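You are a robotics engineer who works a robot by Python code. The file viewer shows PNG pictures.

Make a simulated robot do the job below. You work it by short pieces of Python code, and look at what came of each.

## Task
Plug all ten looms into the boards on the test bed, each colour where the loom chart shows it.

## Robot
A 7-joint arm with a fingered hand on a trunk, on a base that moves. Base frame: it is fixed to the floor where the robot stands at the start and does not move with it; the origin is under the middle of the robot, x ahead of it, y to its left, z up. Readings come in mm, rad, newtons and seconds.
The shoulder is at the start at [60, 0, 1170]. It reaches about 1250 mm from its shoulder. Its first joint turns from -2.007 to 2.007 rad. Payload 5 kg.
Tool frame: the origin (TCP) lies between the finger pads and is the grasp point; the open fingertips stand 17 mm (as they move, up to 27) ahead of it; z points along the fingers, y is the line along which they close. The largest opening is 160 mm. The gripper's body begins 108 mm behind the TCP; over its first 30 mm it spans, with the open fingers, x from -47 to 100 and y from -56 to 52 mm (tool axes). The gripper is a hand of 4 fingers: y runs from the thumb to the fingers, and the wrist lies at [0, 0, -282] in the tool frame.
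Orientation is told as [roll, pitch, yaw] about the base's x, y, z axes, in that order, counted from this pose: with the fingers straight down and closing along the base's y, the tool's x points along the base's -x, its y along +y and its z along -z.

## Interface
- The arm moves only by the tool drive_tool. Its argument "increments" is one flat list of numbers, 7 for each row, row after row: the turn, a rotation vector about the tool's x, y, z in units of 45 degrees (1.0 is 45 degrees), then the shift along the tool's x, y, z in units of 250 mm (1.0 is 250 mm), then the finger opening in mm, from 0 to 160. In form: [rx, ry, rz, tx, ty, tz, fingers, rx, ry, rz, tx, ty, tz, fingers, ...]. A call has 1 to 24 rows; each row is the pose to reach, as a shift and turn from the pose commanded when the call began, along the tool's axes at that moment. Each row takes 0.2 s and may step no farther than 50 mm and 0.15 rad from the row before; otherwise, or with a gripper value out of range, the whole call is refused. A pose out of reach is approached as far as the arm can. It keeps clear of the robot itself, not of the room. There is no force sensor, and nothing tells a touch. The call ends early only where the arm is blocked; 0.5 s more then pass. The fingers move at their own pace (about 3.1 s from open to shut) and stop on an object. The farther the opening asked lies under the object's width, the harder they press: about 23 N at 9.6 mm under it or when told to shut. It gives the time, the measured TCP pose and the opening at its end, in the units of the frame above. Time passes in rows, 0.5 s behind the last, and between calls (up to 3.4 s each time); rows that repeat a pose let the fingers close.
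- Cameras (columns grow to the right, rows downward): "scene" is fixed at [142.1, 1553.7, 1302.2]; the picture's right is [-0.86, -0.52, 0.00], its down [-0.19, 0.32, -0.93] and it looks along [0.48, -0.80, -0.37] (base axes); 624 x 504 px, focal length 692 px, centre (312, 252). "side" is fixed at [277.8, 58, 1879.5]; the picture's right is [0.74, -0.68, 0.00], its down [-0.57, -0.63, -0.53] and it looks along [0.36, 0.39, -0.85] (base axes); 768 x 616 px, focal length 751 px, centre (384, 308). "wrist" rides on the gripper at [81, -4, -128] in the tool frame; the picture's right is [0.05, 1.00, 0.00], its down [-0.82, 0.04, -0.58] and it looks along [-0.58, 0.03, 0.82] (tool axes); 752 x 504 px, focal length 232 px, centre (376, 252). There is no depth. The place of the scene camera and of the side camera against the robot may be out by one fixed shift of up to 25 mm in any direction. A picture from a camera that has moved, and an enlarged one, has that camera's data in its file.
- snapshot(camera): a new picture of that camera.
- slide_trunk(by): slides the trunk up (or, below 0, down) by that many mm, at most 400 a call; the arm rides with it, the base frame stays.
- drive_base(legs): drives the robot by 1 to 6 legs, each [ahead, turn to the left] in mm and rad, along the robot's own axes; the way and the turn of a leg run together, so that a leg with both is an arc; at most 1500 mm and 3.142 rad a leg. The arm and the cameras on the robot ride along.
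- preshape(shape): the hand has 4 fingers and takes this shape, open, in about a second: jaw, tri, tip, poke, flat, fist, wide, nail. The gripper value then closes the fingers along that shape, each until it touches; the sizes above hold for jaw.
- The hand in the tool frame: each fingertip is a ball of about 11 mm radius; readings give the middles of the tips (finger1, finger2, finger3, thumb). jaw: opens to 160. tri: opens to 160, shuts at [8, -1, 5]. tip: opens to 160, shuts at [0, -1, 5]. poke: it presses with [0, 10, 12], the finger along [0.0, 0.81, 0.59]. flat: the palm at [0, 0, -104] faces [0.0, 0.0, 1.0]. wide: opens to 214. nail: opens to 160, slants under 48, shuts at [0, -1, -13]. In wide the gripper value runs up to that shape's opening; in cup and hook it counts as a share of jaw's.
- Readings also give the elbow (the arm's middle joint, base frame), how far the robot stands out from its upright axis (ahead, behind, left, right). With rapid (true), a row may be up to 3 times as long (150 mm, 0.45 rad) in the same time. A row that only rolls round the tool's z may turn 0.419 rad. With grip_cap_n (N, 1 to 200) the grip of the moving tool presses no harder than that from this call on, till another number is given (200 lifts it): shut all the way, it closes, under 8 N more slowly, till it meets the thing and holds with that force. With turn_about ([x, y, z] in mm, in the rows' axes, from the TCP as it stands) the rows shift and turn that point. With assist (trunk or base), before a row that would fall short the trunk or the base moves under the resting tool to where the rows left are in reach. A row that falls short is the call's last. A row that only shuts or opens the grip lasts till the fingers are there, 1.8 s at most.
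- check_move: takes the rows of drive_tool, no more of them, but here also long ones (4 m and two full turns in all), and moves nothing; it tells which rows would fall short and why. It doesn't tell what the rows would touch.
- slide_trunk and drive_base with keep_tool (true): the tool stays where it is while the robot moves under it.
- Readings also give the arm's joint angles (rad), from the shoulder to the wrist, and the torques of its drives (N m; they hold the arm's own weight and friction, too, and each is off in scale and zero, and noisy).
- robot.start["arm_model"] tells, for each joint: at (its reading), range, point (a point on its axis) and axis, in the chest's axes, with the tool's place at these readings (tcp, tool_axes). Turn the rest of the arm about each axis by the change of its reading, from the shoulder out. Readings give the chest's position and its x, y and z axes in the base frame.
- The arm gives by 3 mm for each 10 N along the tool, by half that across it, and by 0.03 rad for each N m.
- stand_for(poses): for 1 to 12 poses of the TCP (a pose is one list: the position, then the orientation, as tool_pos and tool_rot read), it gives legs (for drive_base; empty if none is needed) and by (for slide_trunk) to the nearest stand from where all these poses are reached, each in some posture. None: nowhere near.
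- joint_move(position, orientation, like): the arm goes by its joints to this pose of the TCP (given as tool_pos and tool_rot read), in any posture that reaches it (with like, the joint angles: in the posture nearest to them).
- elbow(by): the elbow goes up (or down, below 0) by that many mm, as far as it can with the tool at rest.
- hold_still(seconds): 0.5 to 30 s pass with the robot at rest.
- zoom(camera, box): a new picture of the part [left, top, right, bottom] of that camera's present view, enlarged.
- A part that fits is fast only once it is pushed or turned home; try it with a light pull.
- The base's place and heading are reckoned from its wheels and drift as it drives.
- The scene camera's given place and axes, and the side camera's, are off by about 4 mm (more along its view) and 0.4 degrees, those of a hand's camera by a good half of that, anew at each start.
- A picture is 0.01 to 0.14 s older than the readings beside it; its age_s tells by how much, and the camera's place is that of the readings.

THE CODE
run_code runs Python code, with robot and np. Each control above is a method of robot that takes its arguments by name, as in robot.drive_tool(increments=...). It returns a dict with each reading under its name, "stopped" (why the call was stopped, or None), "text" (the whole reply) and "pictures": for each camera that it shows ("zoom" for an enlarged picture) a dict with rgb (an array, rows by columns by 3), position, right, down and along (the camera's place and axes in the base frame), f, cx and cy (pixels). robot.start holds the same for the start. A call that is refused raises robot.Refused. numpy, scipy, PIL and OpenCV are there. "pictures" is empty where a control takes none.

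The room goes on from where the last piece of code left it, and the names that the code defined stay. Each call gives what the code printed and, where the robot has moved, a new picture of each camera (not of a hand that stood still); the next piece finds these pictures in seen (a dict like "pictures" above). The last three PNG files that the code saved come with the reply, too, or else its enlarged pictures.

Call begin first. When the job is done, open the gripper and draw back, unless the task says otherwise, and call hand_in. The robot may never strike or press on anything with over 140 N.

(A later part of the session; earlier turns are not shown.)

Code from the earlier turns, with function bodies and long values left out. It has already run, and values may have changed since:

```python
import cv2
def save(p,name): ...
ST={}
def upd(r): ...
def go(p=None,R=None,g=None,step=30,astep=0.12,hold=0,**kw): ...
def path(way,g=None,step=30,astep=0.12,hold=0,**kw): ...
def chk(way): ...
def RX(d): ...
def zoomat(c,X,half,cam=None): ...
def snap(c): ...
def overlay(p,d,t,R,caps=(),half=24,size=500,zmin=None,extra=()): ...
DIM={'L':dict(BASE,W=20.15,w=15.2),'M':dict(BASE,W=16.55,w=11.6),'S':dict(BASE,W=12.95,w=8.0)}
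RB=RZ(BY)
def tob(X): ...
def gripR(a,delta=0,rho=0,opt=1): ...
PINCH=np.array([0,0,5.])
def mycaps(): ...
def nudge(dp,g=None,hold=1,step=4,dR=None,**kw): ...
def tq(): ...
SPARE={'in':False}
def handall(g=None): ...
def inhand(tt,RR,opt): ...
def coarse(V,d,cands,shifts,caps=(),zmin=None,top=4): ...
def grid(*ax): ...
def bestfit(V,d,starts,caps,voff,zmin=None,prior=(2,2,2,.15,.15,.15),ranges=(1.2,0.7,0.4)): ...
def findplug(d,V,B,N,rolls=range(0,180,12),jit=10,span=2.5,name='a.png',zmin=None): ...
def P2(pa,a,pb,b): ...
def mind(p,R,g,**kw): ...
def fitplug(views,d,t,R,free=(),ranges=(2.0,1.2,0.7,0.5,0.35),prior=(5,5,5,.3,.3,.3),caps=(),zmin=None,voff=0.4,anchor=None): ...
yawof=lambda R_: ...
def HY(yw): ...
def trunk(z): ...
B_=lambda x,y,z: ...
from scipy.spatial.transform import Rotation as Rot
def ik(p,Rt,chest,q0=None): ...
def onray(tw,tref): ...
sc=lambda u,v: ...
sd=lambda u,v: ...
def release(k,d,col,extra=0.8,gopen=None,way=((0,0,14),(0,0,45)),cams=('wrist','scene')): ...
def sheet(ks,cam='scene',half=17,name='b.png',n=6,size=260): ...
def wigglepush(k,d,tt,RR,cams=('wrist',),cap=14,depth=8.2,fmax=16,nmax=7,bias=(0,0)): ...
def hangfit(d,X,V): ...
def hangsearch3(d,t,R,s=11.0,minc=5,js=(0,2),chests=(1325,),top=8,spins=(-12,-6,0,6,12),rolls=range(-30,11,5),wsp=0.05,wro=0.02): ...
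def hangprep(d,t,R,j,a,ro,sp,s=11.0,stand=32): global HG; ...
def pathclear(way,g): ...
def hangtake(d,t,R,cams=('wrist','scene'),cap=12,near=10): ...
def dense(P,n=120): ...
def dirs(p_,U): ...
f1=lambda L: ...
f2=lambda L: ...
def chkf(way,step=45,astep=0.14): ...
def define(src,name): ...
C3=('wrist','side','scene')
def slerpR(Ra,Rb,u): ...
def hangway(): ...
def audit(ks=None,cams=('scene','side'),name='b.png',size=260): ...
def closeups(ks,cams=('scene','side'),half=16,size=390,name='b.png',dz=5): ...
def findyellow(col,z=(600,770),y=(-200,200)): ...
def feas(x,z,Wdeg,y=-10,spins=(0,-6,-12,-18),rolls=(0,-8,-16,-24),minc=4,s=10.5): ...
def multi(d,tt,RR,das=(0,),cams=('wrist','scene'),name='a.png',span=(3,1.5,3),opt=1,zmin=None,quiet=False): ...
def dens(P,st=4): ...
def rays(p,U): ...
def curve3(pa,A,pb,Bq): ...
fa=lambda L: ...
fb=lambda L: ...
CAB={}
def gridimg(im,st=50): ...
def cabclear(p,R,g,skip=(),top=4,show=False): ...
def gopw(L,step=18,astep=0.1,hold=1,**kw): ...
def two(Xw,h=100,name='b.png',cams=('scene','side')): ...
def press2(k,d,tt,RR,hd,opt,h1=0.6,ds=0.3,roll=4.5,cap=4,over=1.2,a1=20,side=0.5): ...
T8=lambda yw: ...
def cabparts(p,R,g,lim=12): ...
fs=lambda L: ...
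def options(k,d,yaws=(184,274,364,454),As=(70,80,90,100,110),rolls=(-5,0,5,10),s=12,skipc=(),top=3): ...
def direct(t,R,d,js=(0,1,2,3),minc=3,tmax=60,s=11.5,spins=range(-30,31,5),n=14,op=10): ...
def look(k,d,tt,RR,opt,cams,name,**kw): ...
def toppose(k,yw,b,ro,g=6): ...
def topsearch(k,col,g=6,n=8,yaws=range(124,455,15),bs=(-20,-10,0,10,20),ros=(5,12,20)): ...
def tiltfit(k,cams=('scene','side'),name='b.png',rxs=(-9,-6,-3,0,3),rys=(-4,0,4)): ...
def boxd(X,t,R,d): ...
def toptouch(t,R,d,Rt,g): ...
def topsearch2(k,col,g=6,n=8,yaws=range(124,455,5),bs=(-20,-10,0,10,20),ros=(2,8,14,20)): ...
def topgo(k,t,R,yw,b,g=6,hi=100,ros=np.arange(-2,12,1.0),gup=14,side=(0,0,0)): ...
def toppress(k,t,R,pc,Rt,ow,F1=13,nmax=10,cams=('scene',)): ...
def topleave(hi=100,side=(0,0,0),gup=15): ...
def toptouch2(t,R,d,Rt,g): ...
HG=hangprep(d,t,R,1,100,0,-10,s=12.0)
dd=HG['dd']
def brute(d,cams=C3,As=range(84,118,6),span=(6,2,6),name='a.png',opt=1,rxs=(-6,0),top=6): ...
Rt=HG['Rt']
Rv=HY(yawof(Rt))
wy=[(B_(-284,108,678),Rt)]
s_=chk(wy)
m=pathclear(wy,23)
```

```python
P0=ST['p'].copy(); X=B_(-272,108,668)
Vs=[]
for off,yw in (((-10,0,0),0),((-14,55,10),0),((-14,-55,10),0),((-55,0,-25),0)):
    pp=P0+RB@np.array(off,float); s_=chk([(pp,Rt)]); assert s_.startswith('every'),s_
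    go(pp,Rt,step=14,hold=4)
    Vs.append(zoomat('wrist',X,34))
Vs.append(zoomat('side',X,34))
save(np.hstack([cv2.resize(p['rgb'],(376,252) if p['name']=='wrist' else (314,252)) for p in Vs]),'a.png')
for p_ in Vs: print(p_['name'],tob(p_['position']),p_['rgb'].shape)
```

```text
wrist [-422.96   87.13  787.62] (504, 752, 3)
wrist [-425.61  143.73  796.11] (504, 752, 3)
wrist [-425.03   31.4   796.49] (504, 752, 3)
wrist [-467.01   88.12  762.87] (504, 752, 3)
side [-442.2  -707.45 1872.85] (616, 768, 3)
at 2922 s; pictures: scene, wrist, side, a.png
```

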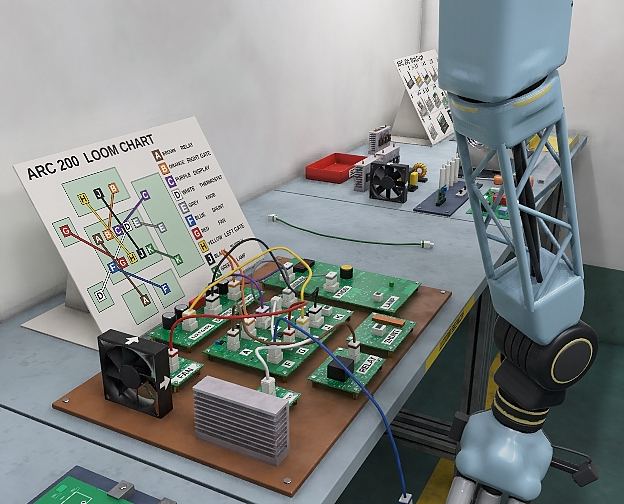

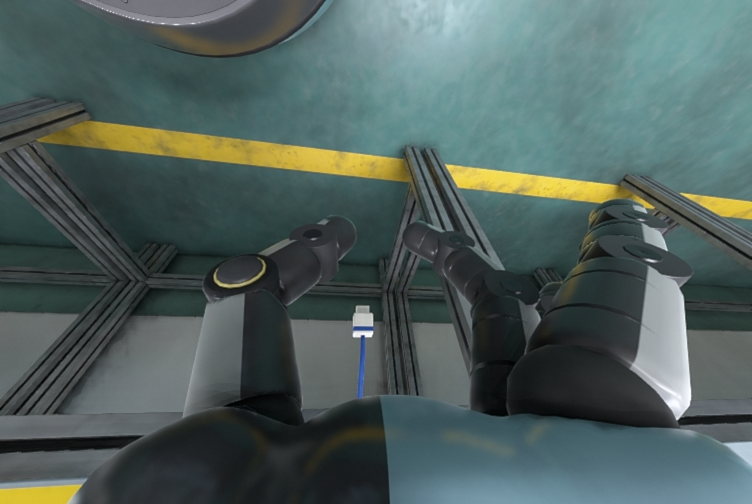

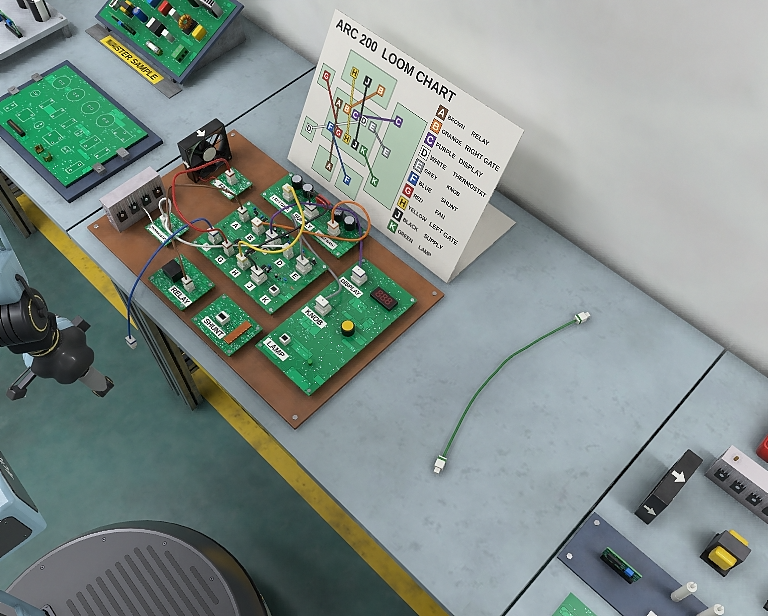

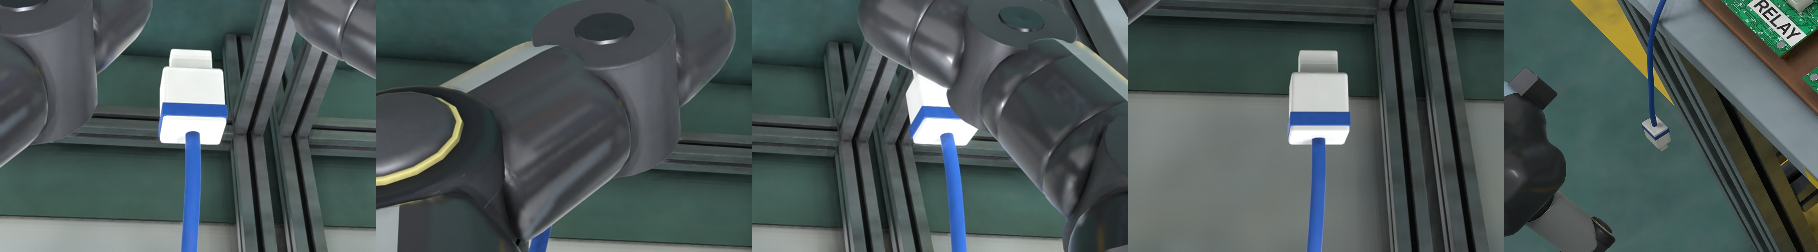

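```python
d=DIM['M']
X=P2(snap('scene'),(406,499),snap('side'),(131,342)); print(tob(X))
V=[zoomat('wrist',X,30),zoomat('side',X,30),zoomat('scene',X,30)]
t,R=findplug(d,V,X+[0.5,0,10],X-[0.5,0,16],jit=6,span=4); print((R.T@RB).round(2), [o.round(1) for o in ST['OF']])
```

```text
[-277.39  105.68  668.83]
bed [-278.56  108.4   656.37] heading -169 slant 82 roll 7 [0.94, 0.94, 0.9]
[[-0.15 -0.02 -0.99]
 [ 0.01 -1.    0.02]
 [-0.99 -0.    0.15]] [array([-0. , -0.4, -0. ]), array([-0.,  0.,  0.]), array([ 0.,  0., -0.])]
at 2922 s; pictures: a.png
```

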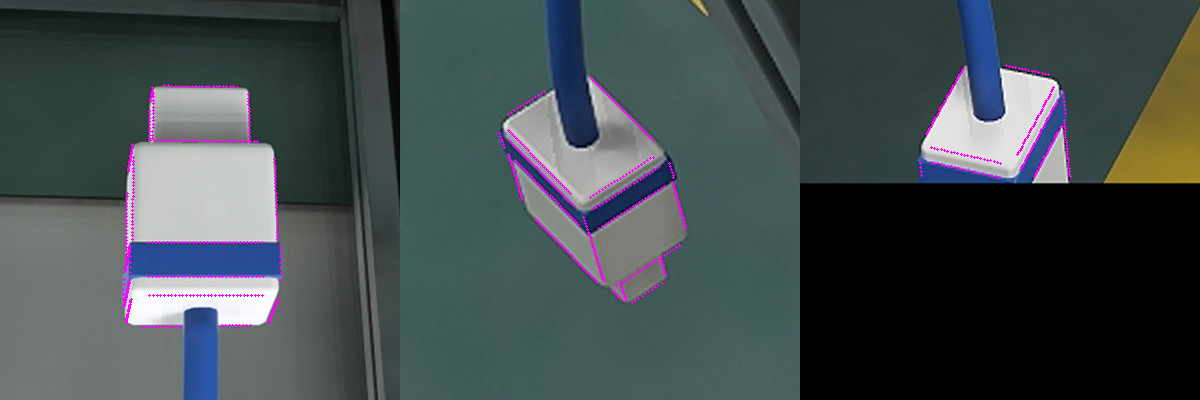

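```python
options('SHUNT',d,skipc=('blue',))
print('w'); o1=hangsearch3(d,t,R,s=12,js=(0,2),top=5)
print('t'); o2=hangsearch3(d,t,R,s=12,js=(1,3),top=5,spins=(-24,-12,0,12,24))
```

```text
yaw 184
   (10.8, 90, 10, 184, [(10.8, 'shunt', 'fnail'), (12.1, 'brown', 'tprox'), (13.0, 'shunt', 'ftip')])
   (10.2, 80, 10, 184, [(10.2, 'shunt', 'fnail'), (12.9, 'shunt', 'ftip'), (13.3, 'brown', 'tprox')])
   (10.2, 100, 10, 184, [(10.2, 'shunt', 'fnail'), (11.8, 'brown', 'tprox'), (12.9, 'shunt', 'ftip')])
   upright [(6.2, 90, 0, 184, [(6.2, 'sLAMP', 'spn30'), (8.2, 'shunt', 'ftip'), (25.0, 'brown', 'tprox')])]
yaw 274
   (-7.5, 110, 5, 274, [(-7.5, 'pJ', 'sp30'), (-7.1, 'black', 'sp30'), (-5.5, 'yellow', 'sp30')])
   (-7.9, 70, 0, 274, [(-7.9, 'black', 'sp30'), (-7.4, 'yellow', 'sp30'), (-2.6, 'sK', 'sp-30')])
   (-8.0, 80, 0, 274, [(-8.0, 'yellow', 'sp30'), (-6.4, 'pJ', 'sp30'), (-5.5, 'black', 'sp30')])
   upright [(-10.4, 90, 0, 274, [(-10.4, 'pJ', 'sp30'), (-7.9, 'yellow', 'sp30'), (-4.5, 'black', 'sp30')])]
yaw 364
   (3.9, 70, 5, 364, [(3.9, 'shunt', 'ttip'), (6.6, 'white', 'spn-30'), (6.7, 'white', 'sp-30')])
   (3.8, 80, 5, 364, [(3.8, 'shunt', 'ttip'), (6.6, 'white', 'spn-30'), (6.8, 'shunt', 'ttip')])
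   (3.8, 90, 5, 364, [(3.8, 'shunt', 'ttip'), (4.2, 'brown', 'sp-30'), (6.8, 'shunt', 'ttip')])
   upright [(2.1, 90, 0, 364, [(2.1, 'brown', 'spn-30'), (4.0, 'shunt', 'tnail'), (6.6, 'brown', 'sp-30')])]
yaw 454
   (22.8, 90, -5, 454, [(22.8, 'bed', 'fnail'), (22.9, 'bed', 'fnail'), (29.6, 'black', 'tprox')])
   (22.2, 90, 0, 454, [(22.2, 'bed', 'tnail'), (22.3, 'shunt', 'ttip'), (24.1, 'black', 'tprox')])
   (22.0, 100, -5, 454, [(22.0, 'bed', 'fnail'), (22.2, 'bed', 'fnail'), (33.8, 'shunt', 'tnail')])
   upright [(22.2, 90, 0, 454, [(22.2, 'bed', 'tnail'), (22.3, 'shunt', 'ttip'), (24.1, 'black', 'tprox')])]
w
(16.8, 2, 'w', 105, 0, -6, 'yaw 370 tilt 7', (5.5, 'table', 'palm-25')) [(1325, [-1.04, 1.33, -0.19, 2.06, -0.38, -0.38, -0.39])]
(17.3, 2, 'w', 105, -5, -6, 'yaw 370 tilt 7', (8.0, 'table', 'spp-30')) [(1325, [-1.07, 1.33, -0.19, 2.03, -0.3, -0.26, -0.43])]
(18.8, 2, 'w', 105, -10, -6, 'yaw 370 tilt 10', (8.0, 'table', 'spp-30')) [(1325, [-1.11, 1.33, -0.19, 1.99, -0.12, -0.15, -0.57])]
(20.0, 2, 'w', 110, 0, 0, 'yaw 364 tilt 12', (5.6, 'table', 'spp-30')) [(1325, [-1.1, 1.34, -0.2, 2.08, -0.1, -0.42, -0.49])]
(20.5, 2, 'w', 110, -5, 0, 'yaw 364 tilt 12', (5.5, 'table', 'spp-30')) [(1325, [-1.13, 1.34, -0.2, 2.04, 0.03, -0.3, -0.59])]
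t
at 2922 s; pictures: none, as the robot has not moved
```

```python
hangprep(d,t,R,2,105,-5,-4,s=11.5)
Rt,back,s=HG['Rt'],HG['back'],HG['s']; p=HG['p']
wy=[(p+back*45,Rt),(p+back*12,Rt)]
s_=chk(wy); m=pathclear(wy,30); print(s_[:40],m); assert s_.startswith('every') and m[0]>3
path(wy,g=30,step=10,hold=3)
w=snap('wrist'); e=t-R[:,0]*s-(w['tp']+w['tR']@PINCH); print(e@RB)
go(ST['p']+e,Rt,step=5,hold=3)
w=snap('wrist'); e=t-R[:,0]*s-(w['tp']+w['tR']@PINCH); print(e@RB)
V=[zoomat('wrist',t,30)]
save(np.hstack([overlay(p_,d,t,R,size=450,half=26,caps=handall()) for p_ in V]),'a.png')
```

```text
[(5.3, 'table', 'spp-30'), (29.4, 'relb', 'box')]
back [-1.   -0.07  0.  ] yaw 368.0661454896641
every row is in reach
fingertips at the  (17.2, 'table', 'spp-30')
[11.67  1.1   1.07]
[-1.21 -0.68 -1.52]
at 2926 s; pictures: scene, wrist, side, a.png
```

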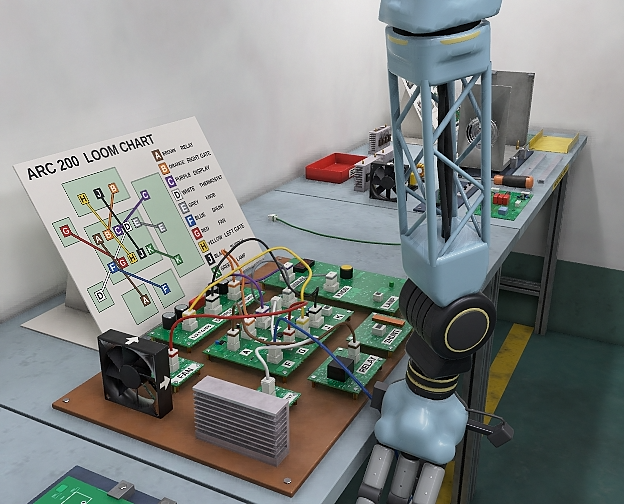

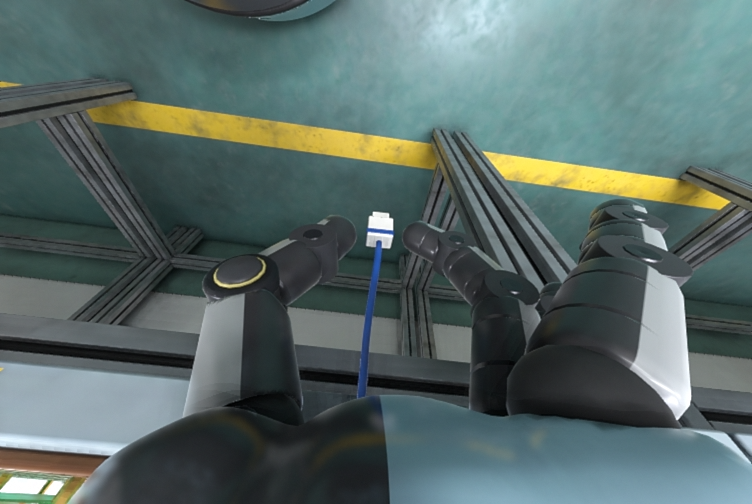

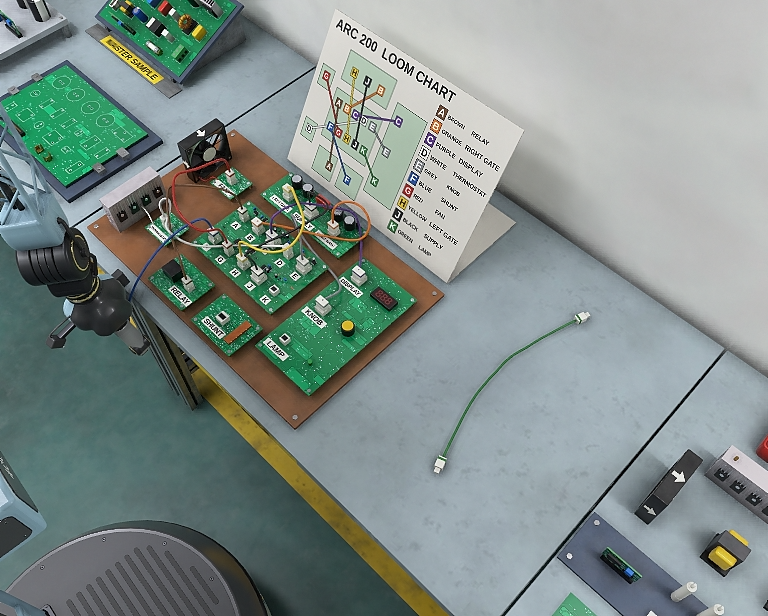

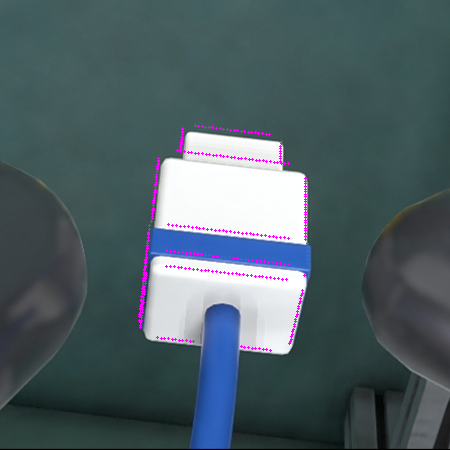

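```python
go(ST['p']+e*0.6,Rt,step=5,hold=2)
nudge([0,0,0],g=0,hold=8,grip_cap_n=10); SPARE['in']=True; print('closed',ST['r']['grip_width'])
Rt0=Rt.copy(); c0=t-R[:,0]*s
def outtilt(yw,deg): return Rot.from_rotvec(-RB[:,1]*np.radians(deg)).as_matrix()@HY(yw)
print((outtilt(435,12)[:,2]@RB).round(2))
for yw in (425,435,445):
    for tl in (0,10,18):
        for off in ((-14,-36,4),(-24,-36,4),(-32,-36,4)):
            Rr=outtilt(yw,tl); pp=c0+RB@np.array(off,float)-Rr@PINCH; SPARE['in']=False
            print(yw,tl,off,mind(pp,Rr,34),end=' | ')
        print()
SPARE['in']=True
```

```text
closed 12.7
[ 0.17  0.01 -0.99]
425 0 (-14, -36, 4) (-19.3, 'table', 'tprox') | 425 0 (-24, -36, 4) (-11.6, 'table', 'tprox') | 425 0 (-32, -36, 4) (-4.8, 'table', 'tprox') | 
425 10 (-14, -36, 4) (-14.5, 'table', 'tprox') | 425 10 (-24, -36, 4) (-6.0, 'table', 'tprox') | 425 10 (-32, -36, 4) (1.3, 'table', 'tprox') | 
425 18 (-14, -36, 4) (-8.5, 'table', 'tprox') | 425 18 (-24, -36, 4) (1.5, 'table', 'tprox') | 425 18 (-32, -36, 4) (9.5, 'table', 'tprox') | 
435 0 (-14, -36, 4) (-23.3, 'table', 'tprox') | 435 0 (-24, -36, 4) (-15.6, 'table', 'tprox') | 435 0 (-32, -36, 4) (-8.8, 'table', 'tprox') | 
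435 10 (-14, -36, 4) (-17.1, 'table', 'tprox') | 435 10 (-24, -36, 4) (-10.2, 'table', 'tprox') | 435 10 (-32, -36, 4) (-3.4, 'table', 'tprox') | 
435 18 (-14, -36, 4) (-13.0, 'table', 'tprox') | 435 18 (-24, -36, 4) (-3.0, 'table', 'tprox') | 435 18 (-32, -36, 4) (5.0, 'table', 'tprox') | 
445 0 (-14, -36, 4) (-23.9, 'table', 'tprox') | 445 0 (-24, -36, 4) (-18.1, 'table', 'tprox') | 445 0 (-32, -36, 4) (-10.9, 'table', 'tprox') | 
445 10 (-14, -36, 4) (-18.4, 'table', 'tprox') | 445 10 (-24, -36, 4) (-12.1, 'table', 'tprox') | 445 10 (-32, -36, 4) (-6.1, 'table', 'tprox') | 
445 18 (-14, -36, 4) (-15.6, 'table', 'tprox') | 445 18 (-24, -36, 4) (-5.6, 'table', 'tprox') | 445 18 (-32, -36, 4) (2.4, 'table', 'tprox') |
at 2930 s; pictures: scene, wrist, side
```

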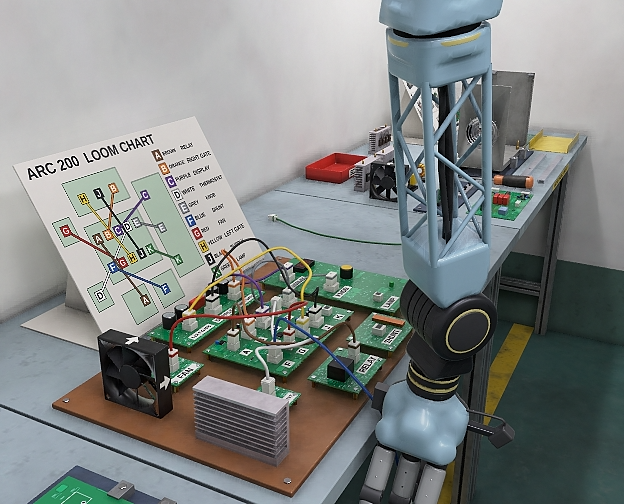

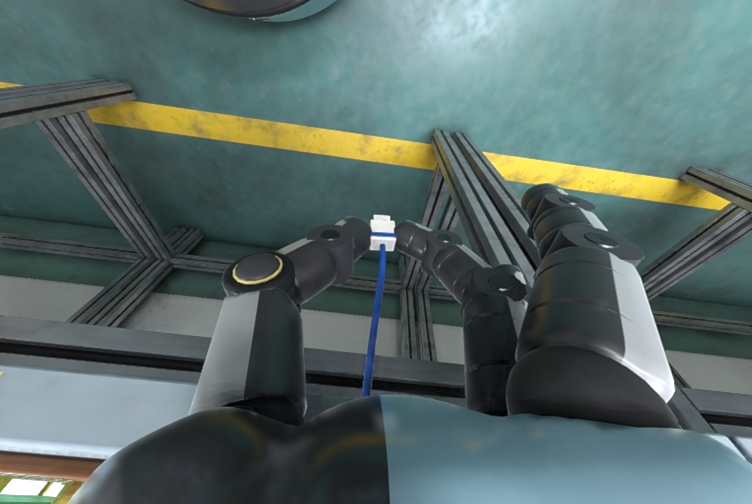

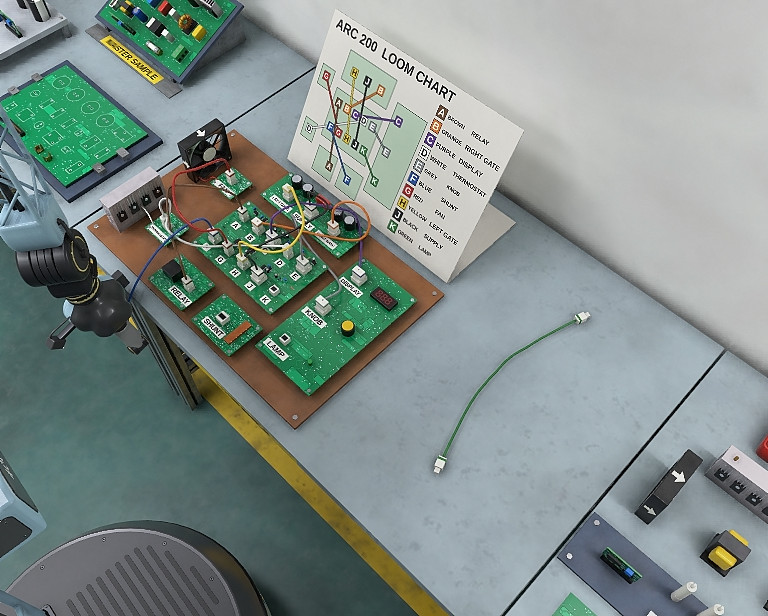

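```python
wy=[(B_(-297,104,715),outtilt(378,8)),(B_(-318,92,750),outtilt(410,8)),(B_(-316,82,758),outtilt(447,8))]
s_=chk(wy); m=pathclear(wy,13); print(s_[:40],m); SPARE['in']=False; print(mind(*wy[-1],44)); SPARE['in']=True
assert s_.startswith('every') and m[0]>3
path(wy,step=12,astep=0.1,hold=2); print(ST['r']['grip_width'],ST['q'])
```

```text
every row is in reach
fingertips at the  (13.0, 'table', 'spp-30')
(12.3, 'table', 'tmid')
12.7 [-1.2   1.2  -0.32  2.24 -0.6  -0.4  -1.44]
at 2934 s; pictures: scene, wrist, side
```

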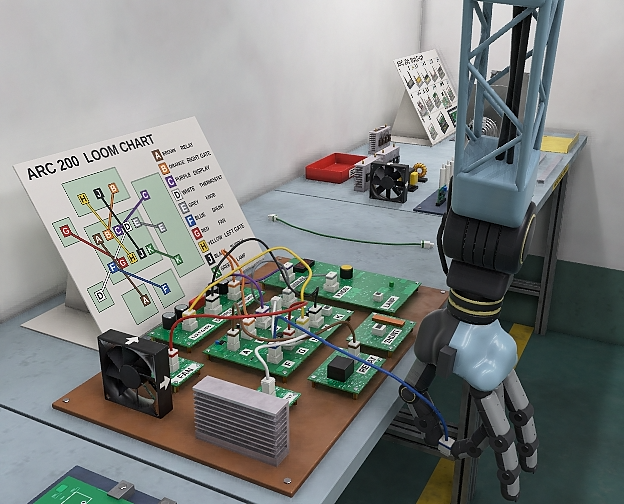

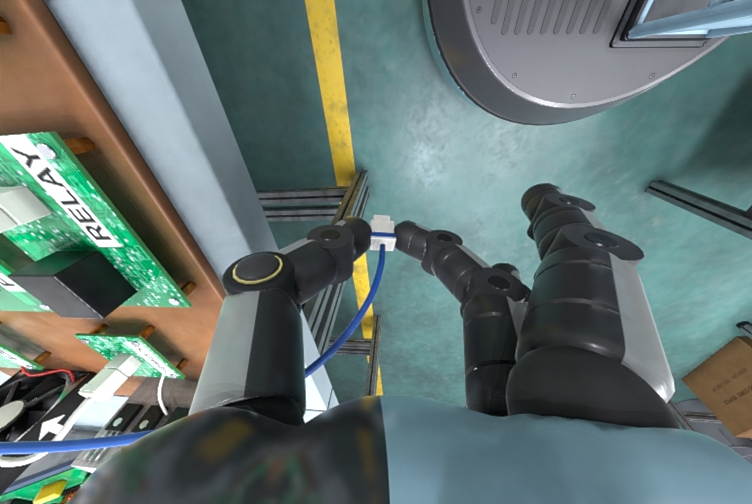

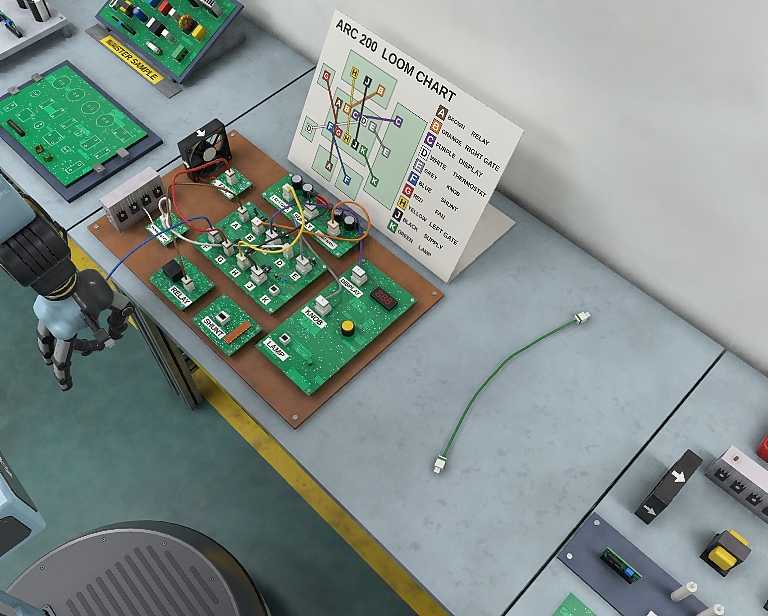

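```python
nudge([0,0,0],g=44,hold=6,grip_cap_n=200); SPARE['in']=False
nudge(RB@[-15,-45,0],step=10,hold=3)
upd(robot.hold_still(seconds=4)); print(tob(ST['p']))
```

```text
[-328.84   37.37  759.6 ]
at 2942 s; pictures: scene, wrist, side
```

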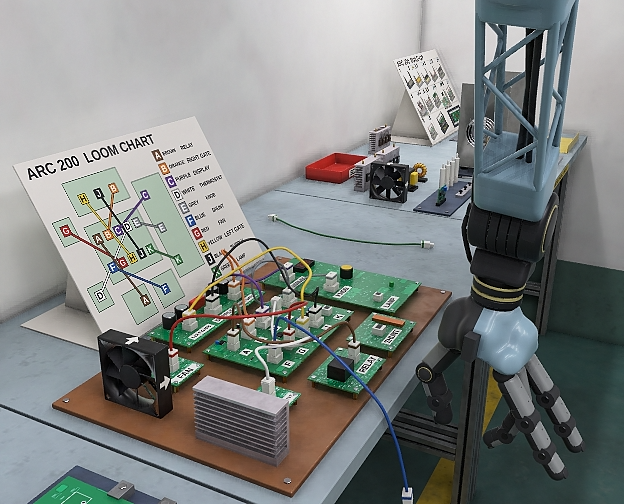

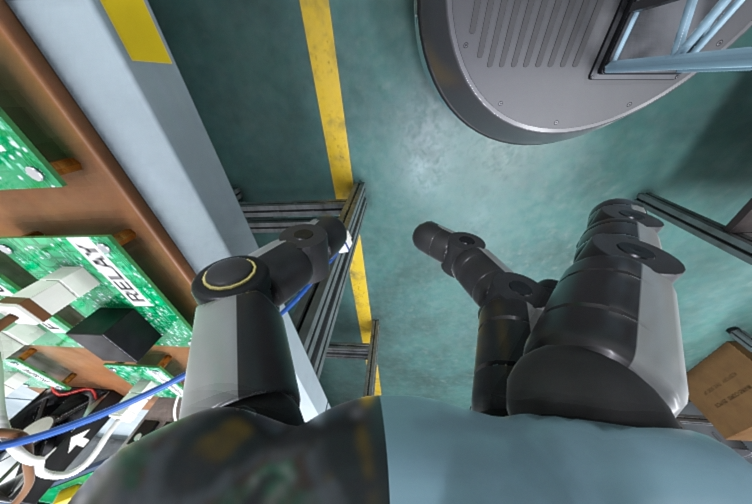

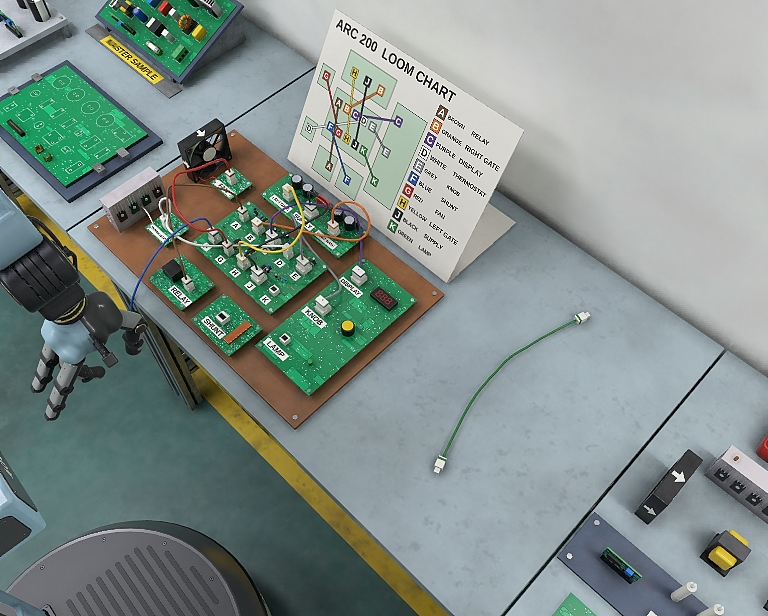

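```python
Rt=outtilt(368,10)
wy=[(B_(-365,50,745),outtilt(420,10)),(B_(-365,85,700),outtilt(380,10)),(B_(-360,100,660),Rt)]
s_=chk(wy); m=pathclear(wy,30); print(s_[:140],m); assert s_.startswith('every') and m[0]>3
path(wy,g=30,step=16,astep=0.12,hold=4)
X=B_(-280,102,672)
V=[zoomat('wrist',X,34),zoomat('side',X,34),zoomat('scene',X,34)]
save(np.hstack([cv2.resize(p['rgb'],(624,504)) for p in V]),'b.png')
```

```text
every row is in reach
fingertips at the last pose, as now bent (base frame): [[266.0, 999.0, 673.0], [313.0, 914.0, 654.0], [326.0, 1004.0,  (32.9, 'table', 'tprox')
at 2946 s; pictures: scene, wrist, side, b.png
```

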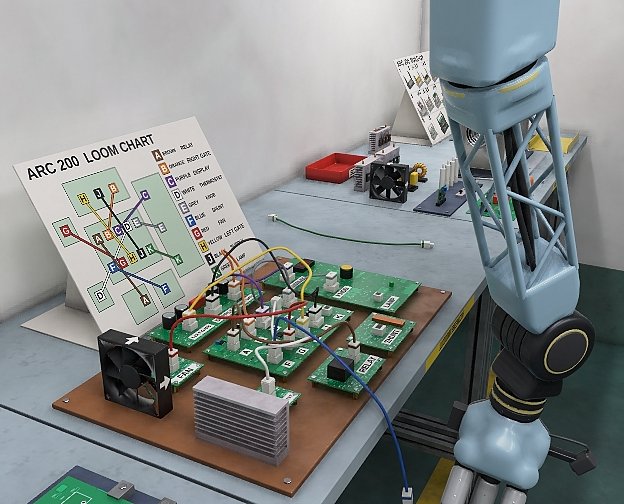

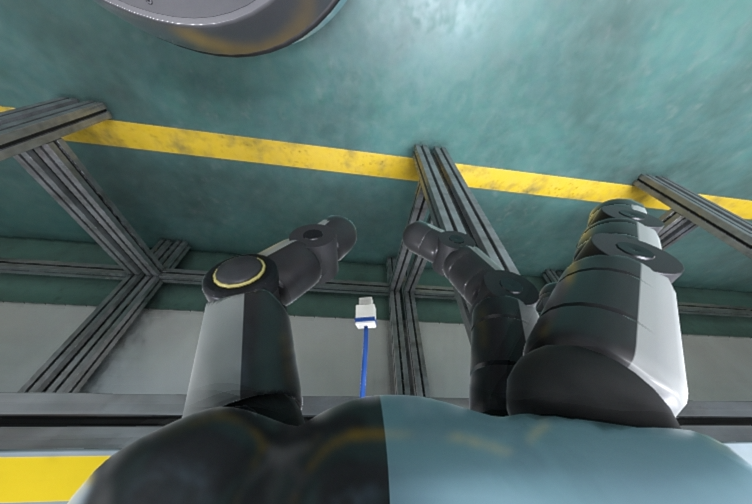

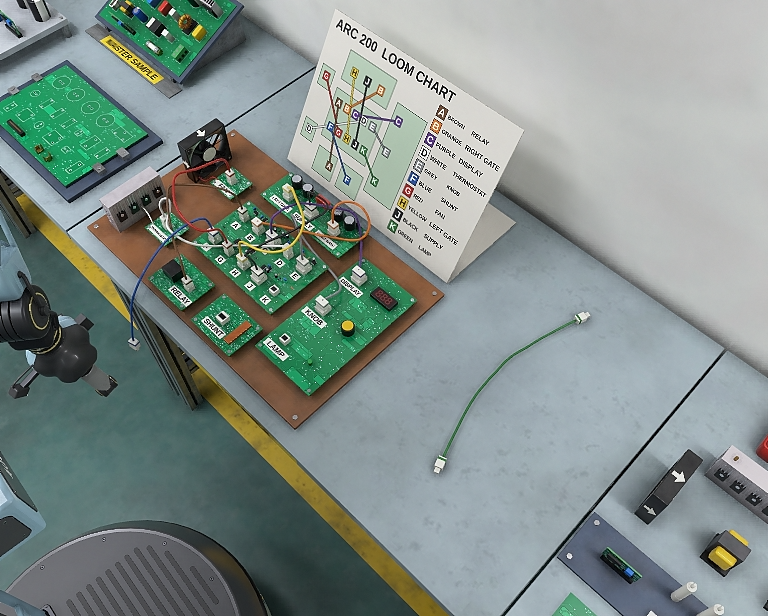

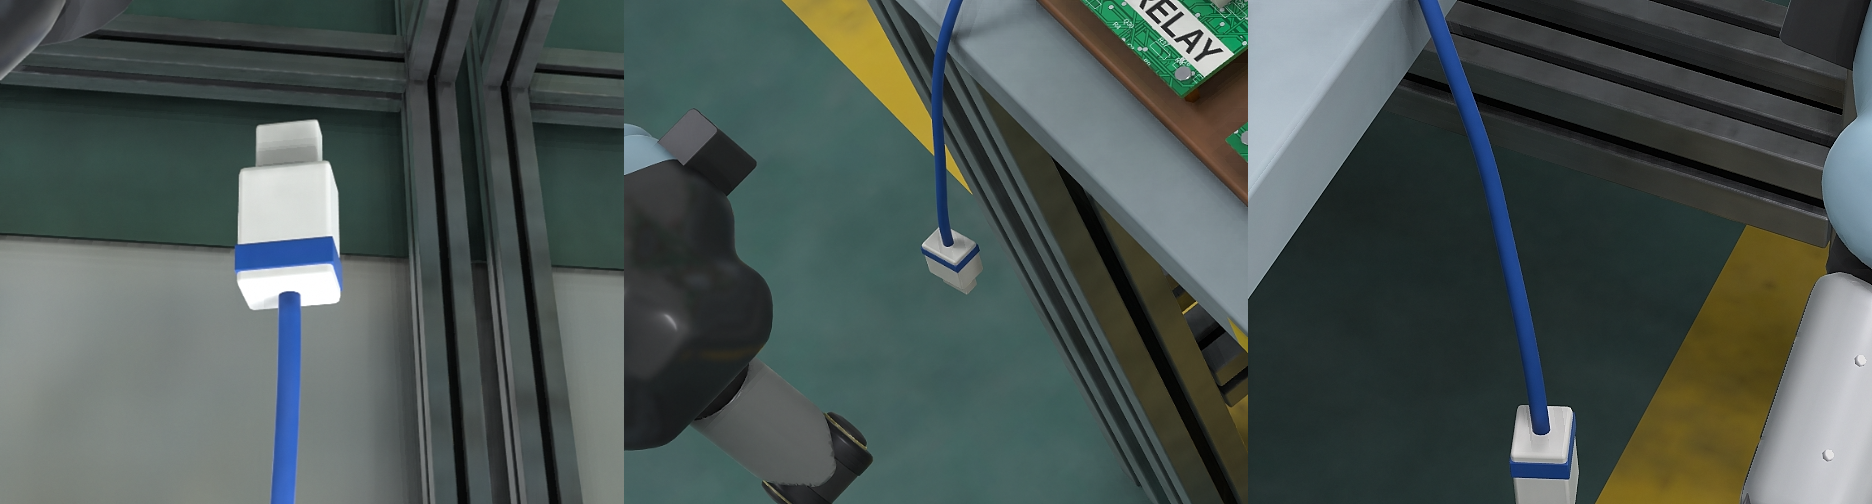

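```python
X=P2(snap('scene'),(408,494),snap('side'),(134,344)); print(tob(X))
t,R=findplug(d,V,X+[0.5,0,10],X-[0.5,0,16],jit=6,span=4); print((R.T@RB).round(2), [o.round(1) for o in ST['OF']])
wv=R[:,1]@RB; print('W axis (bed)',np.degrees(np.arctan2(wv[1],wv[0]))%180)
```

```text
[-276.56   97.22  670.21]
bed [-277.33   99.16  658.11] heading -166 slant 82 roll -5 [0.96, 0.88, 0.78]
[[-0.14 -0.03 -0.99]
 [ 0.26 -0.97 -0.01]
 [-0.95 -0.26  0.15]] [array([ 0.5, -0.7,  0.3]), array([-0.,  0.,  0.]), array([-0.,  0., -0.])]
W axis (bed) 105.05274537869617
at 2946 s; pictures: a.png
```

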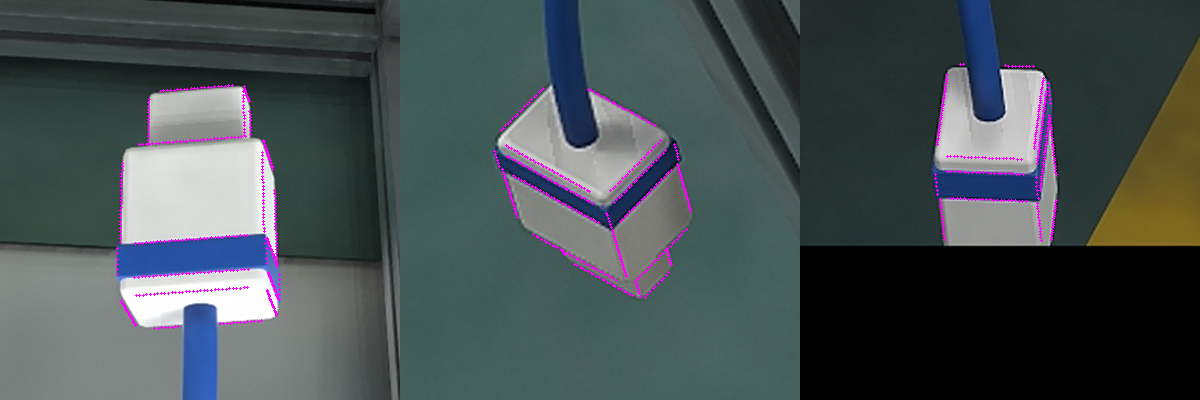

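```python
res=direct(t,R,d,js=(0,2),minc=4,tmax=55,s=12,spins=range(-15,16,5),n=10)
options('SHUNT',d,yaws=(184,),As=(55,60,65,70),rolls=(-5,0,5,10),skipc=('blue',),top=8)
options('SHUNT',d,yaws=(364,),As=(95,100,105,110),rolls=(0,5,10,15),s=13.5,skipc=('blue',),top=5)
for c_ in ('brown','white'): print(c_,[tuple(int(v) for v in tob(x[:3])) for x in CAB[c_][::max(1,len(CAB[c_])//16)]])
```

```text
26
(0, 10, 0, 60, 22, 189, (7.3, 'table', 'sp30'), (7.1, 'table', 'spp30')) (-6.3, 'blue', 'ttip') 0.0 [-1.22, 1.38, -0.2, 2.1, 0.34, -0.5, 2.3]
(0, 10, -5, 60, 22, 189, (5.9, 'table', 'spp30'), (6.3, 'table', 'spp30')) (-6.2, 'blue', 'ttip') 0.0 [-1.18, 1.39, -0.2, 2.13, 0.19, -0.61, 2.4]
(0, 10, 5, 60, 23, 189, (7.0, 'table', 'sp30'), (9.3, 'table', 'sp30')) (-5.7, 'blue', 'ttip') 0.0 [-1.26, 1.38, -0.2, 2.06, 0.56, -0.4, 2.13]
(0, 10, -10, 60, 22, 189, (5.1, 'table', 'spp30'), (6.2, 'table', 'spp30')) (-5.8, 'blue', 'ttip') 0.0 [-1.14, 1.41, -0.2, 2.16, 0.07, -0.73, 2.46]
(0, 10, 10, 60, 26, 189, (6.4, 'table', 'sp30'), (9.5, 'table', 'sp30')) (-4.6, 'blue', 'ttip') 0.0 [-1.28, 1.38, -0.2, 2.01, 0.88, -0.32, 1.84]
(0, 15, 0, 65, 17, 184, (10.0, 'table', 'spp30'), (7.8, 'table', 'spp30')) (-8.7, 'blue', 'ttip') 0.0 [-1.18, 1.36, -0.2, 2.07, 0.29, -0.36, 2.37]
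(0, 10, -15, 60, 24, 189, (5.1, 'table', 'spp30'), (6.1, 'table', 'spp30')) (-5.4, 'blue', 'ttip') 0.0 [-1.09, 1.42, -0.2, 2.18, -0.03, -0.84, 2.49]
(0, 10, 15, 60, 28, 189, (6.1, 'table', 'sp30'), (9.5, 'table', 'sp30')) (-3.4, 'blue', 'ttip') 0.0 [-1.3, 1.39, -0.2, 1.96, 1.32, -0.29, 1.42]
(0, 15, -5, 65, 17, 184, (7.9, 'table', 'spp30'), (7.6, 'table', 'spp30')) (-9.2, 'blue', 'ttip') 0.0 [-1.15, 1.36, -0.2, 2.1, 0.11, -0.48, 2.5]
(0, 15, 0, 60, 22, 185, (14.6, 'table', 'sp30'), (13.4, 'table', 'spp30')) (-8.0, 'blue', 'ttip') 0.0 [-1.24, 1.38, -0.2, 2.08, 0.43, -0.44, 2.3]
yaw 184
   (9.9, 70, 10, 184, [(9.9, 'shunt', 'fnail'), (12.9, 'shunt', 'ftip'), (15.5, 'brown', 'tprox')])
   (9.8, 65, 10, 184, [(9.8, 'shunt', 'fnail'), (12.8, 'shunt', 'ftip'), (16.6, 'brown', 'tprox')])
   (9.7, 55, 10, 184, [(9.7, 'shunt', 'fnail'), (12.6, 'shunt', 'ftip'), (19.3, 'brown', 'tprox')])
   (9.7, 60, 10, 184, [(9.7, 'shunt', 'fnail'), (12.7, 'shunt', 'ftip'), (17.9, 'brown', 'tprox')])
   (9.5, 55, 5, 184, [(9.5, 'shunt', 'fnail'), (11.6, 'shunt', 'ftip'), (25.7, 'shunt', 'fnail')])
   (9.5, 60, 5, 184, [(9.5, 'shunt', 'fnail'), (11.7, 'shunt', 'ftip'), (24.4, 'brown', 'tprox')])
   (9.5, 65, 5, 184, [(9.5, 'shunt', 'fnail'), (11.7, 'shunt', 'ftip'), (23.1, 'brown', 'tprox')])
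   (9.5, 70, 5, 184, [(9.5, 'shunt', 'fnail'), (11.7, 'shunt', 'ftip'), (21.8, 'brown', 'tprox')])
   upright []
yaw 364
   (3.5, 95, 10, 364, [(3.5, 'shunt', 'ttip'), (3.6, 'brown', 'sp-30'), (6.9, 'shunt', 'ttip')])
   (2.5, 95, 0, 364, [(2.5, 'brown', 'sp-30'), (2.6, 'brown', 'sp-30'), (4.5, 'shunt', 'tnail')])
   (2.5, 110, 10, 364, [(2.5, 'brown', 'sp-30'), (3.8, 'shunt', 'ttip'), (5.3, 'brown', 'sp-30')])
   (2.4, 110, 15, 364, [(2.4, 'shunt', 'ttip'), (5.7, 'brown', 'sp-30'), (6.2, 'shunt', 'ttip')])
   (2.3, 105, 15, 364, [(2.3, 'shunt', 'ttip'), (6.1, 'shunt', 'ttip'), (7.6, 'brown', 'sp-30')])
   upright []
brown [(-1, 82, 835), (-3, 83, 856), (-9, 88, 875), (-20, 103, 884), (-33, 119, 889), (-47, 135, 891), (-60, 151, 891), (-75, 165, 890), (-92, 166, 881), (-105, 151, 874), (-116, 134, 870), (-127, 116, 867), (-136, 97, 866), (-143, 77, 866), (-151, 58, 866), (-158, 41, 857), (-162, 32, 839)]
white [(3, -36, 823), (-6, -21, 823), (-15, -3, 816), (-26, 14, 813), (-40, 29, 814), (-55, 43, 818), (-72, 53, 826), (-88, 61, 836), (-104, 70, 848), (-118, 80, 859), (-128, 96, 867), (-132, 115, 872), (-121, 133, 872), (-107, 148, 871), (-98, 166, 869), (-108, 174, 855), (-110, 168, 835)]
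at 2946 s; pictures: none, as the robot has not moved
```

```python
hangprep(d,t,R,0,60,3,10,s=12.0)
Rt,back,s=HG['Rt'],HG['back'],HG['s']; p=HG['p']; back=-RB[:,0]; HG['back']=back
wy=[(B_(-365,70,780),outtilt(366,5)),(B_(-340,20,910),HY(350))]
s_=chk(wy); m=pathclear(wy,28); print(s_[:30],m); assert s_.startswith('every') and m[0]>3
path(wy,g=28,step=30)
wy=[(B_(-340,20,915),HY(270)),(B_(-340,20,915),HY(189))]
s_=chk(wy); m=pathclear(wy,28); print(s_[:230],m); assert s_.startswith('every') and m[0]>3
path(wy,step=30,astep=0.14); print(ST['q'])
wy=[(B_(-350,95,820),slerpR(HY(189),Rt,0.6)),(p+back*60+[0,0,25],Rt),(p+back*34,Rt)]
s_=chk(wy); m=pathclear(wy,28); print(s_[:230],m)
```

```text
[(7.1, 'table', 'sp30'), (41.8, 'bed', 'cam')]
back [-1.   -0.09  0.  ] yaw 189.16551531427774
every row is in reach
fingerti (83.7, 'table', 'box')
every row is in reach
fingertips at the last pose, as now bent (base frame): [[392.0, 685.0, 936.0], [347.0, 779.0, 910.0], [333.0, 675.0, 936.0], [340.0, 828.0, 910.0]] (101.3, 'pRELAY', 'sp-30')
[-0.41  0.82  0.38  2.48  1.27 -0.34  0.83]
every row is in reach
fingertips at the last pose, as now bent (base frame): [[402.0, 769.0, 713.0], [371.0, 863.0, 672.0], [347.0, 760.0, 690.0], [364.0, 912.0, 668.0]] (37.5, 'table', 'sp30')
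at 2953 s; pictures: scene, wrist, side
```

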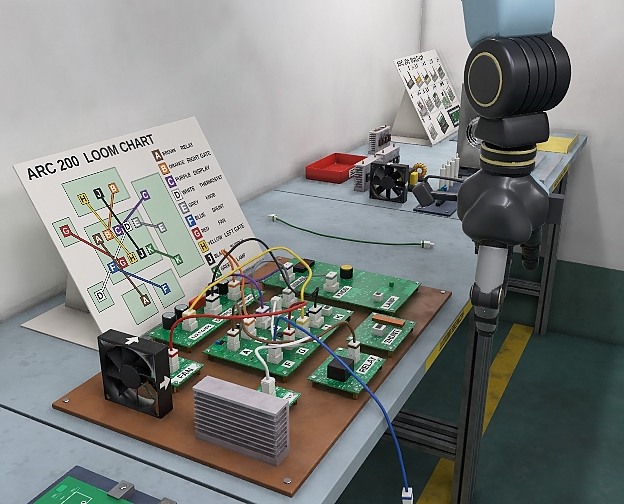

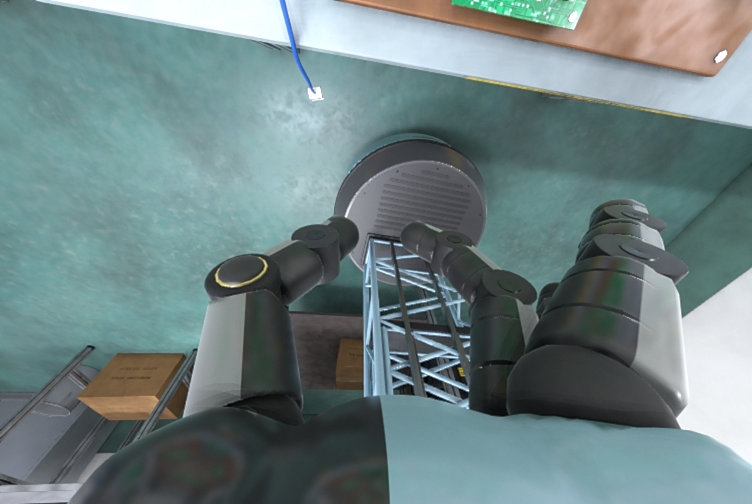

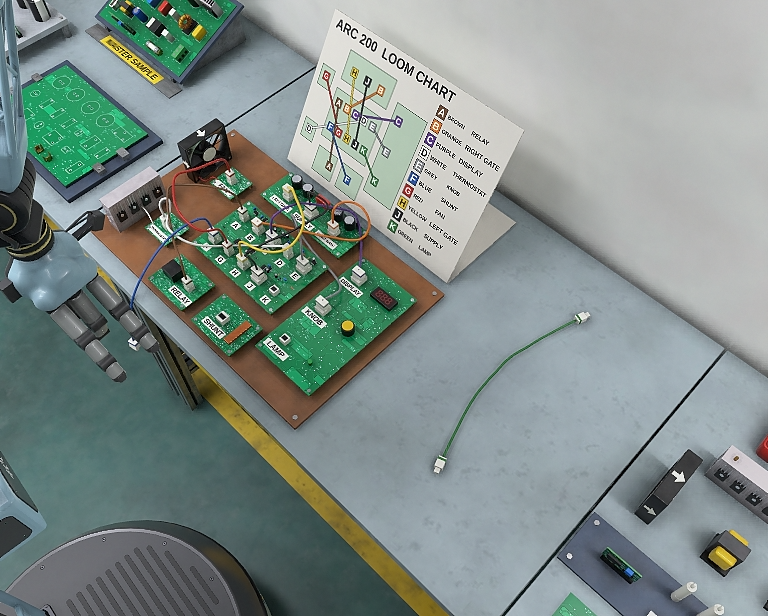

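```python
path(wy,step=22,astep=0.1,hold=3); print(ST['q'])
V=[zoomat(c_,t,30) for c_ in ('wrist','side','scene')]; caps=handall()
save(np.hstack([overlay(p_,d,t,R,size=400,half=24,caps=caps) for p_ in V]),'a.png')
```

```text
[-0.62  1.47  0.38  2.1   0.81 -0.95  1.35]
at 2956 s; pictures: scene, wrist, side, a.png
```

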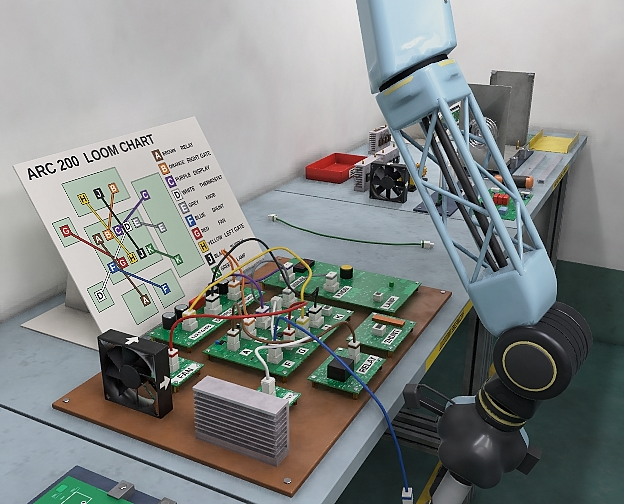

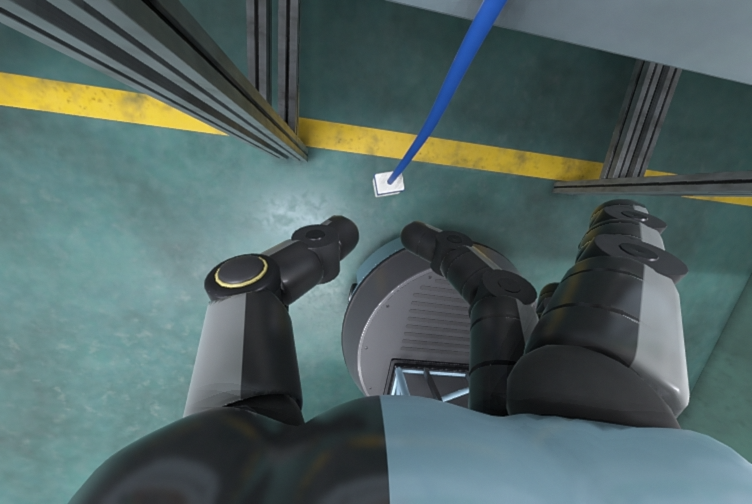

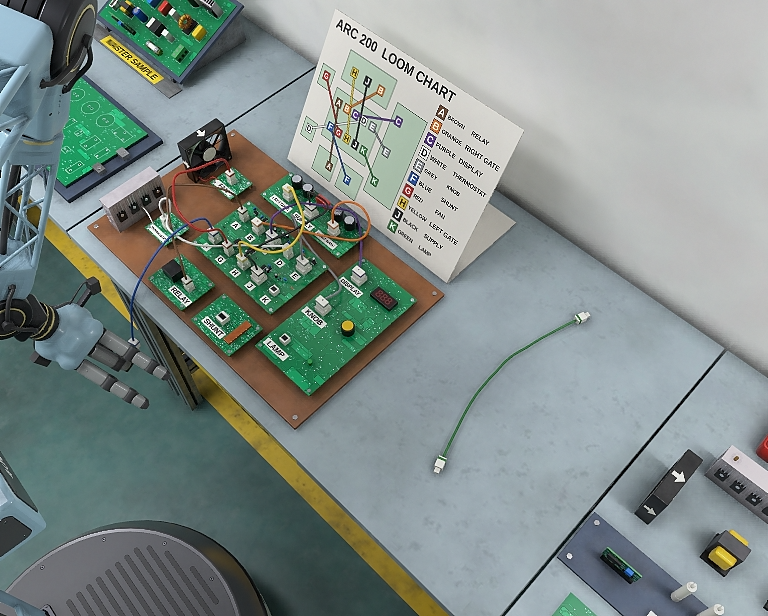

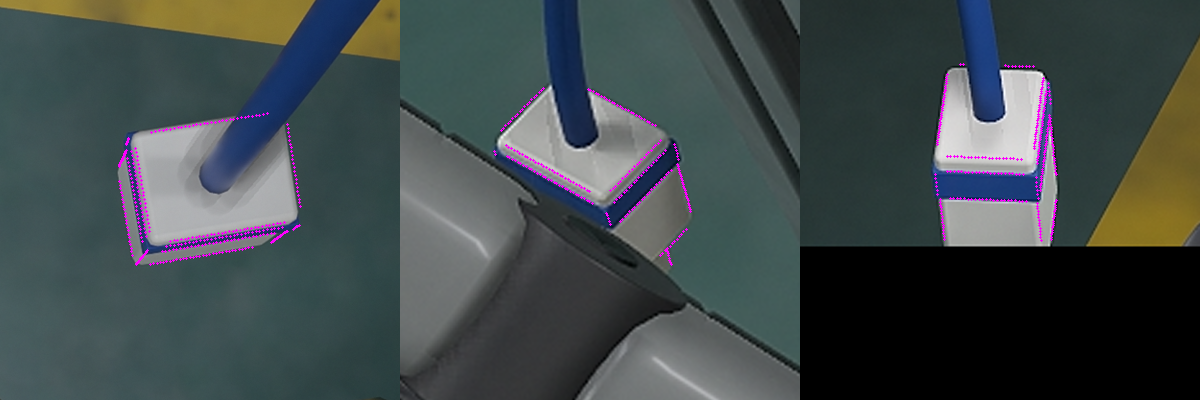

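```python
w=snap('wrist'); e=t-R[:,0]*s-(w['tp']+w['tR']@PINCH); print(e@RB)
go(ST['p']+e+back*9,Rt,step=7,hold=3)
w=snap('wrist'); e=t-R[:,0]*s-(w['tp']+w['tR']@PINCH); print(e@RB)
go(ST['p']+e*0.9,Rt,step=5,hold=3)
V=[zoomat('wrist',t,30)]; caps=handall()
_,t2,R2,q=fitplug(V,d,t,R,ranges=(1.5,1.0,.7,.4),caps=caps,prior=(0.3,2,2,.03,.03,.03)); print((t2-t)@RB,q)
w=V[0]; e=t2-R2[:,0]*s-(w['tp']+w['tR']@PINCH); print(e@RB)
save(np.hstack([overlay(V[0],d,t_,R_,size=450,half=26,caps=caps) for t_,R_ in ((t,R),(t2,R2))]),'a.png')
```

```text
[34.47 -2.11 -0.08]
[ 8.51  0.17 -0.02]
[ 1.1  -0.6   0.17] [0.79]
[ 1.74 -0.34  0.31]
at 2959 s; pictures: scene, wrist, side, a.png
```

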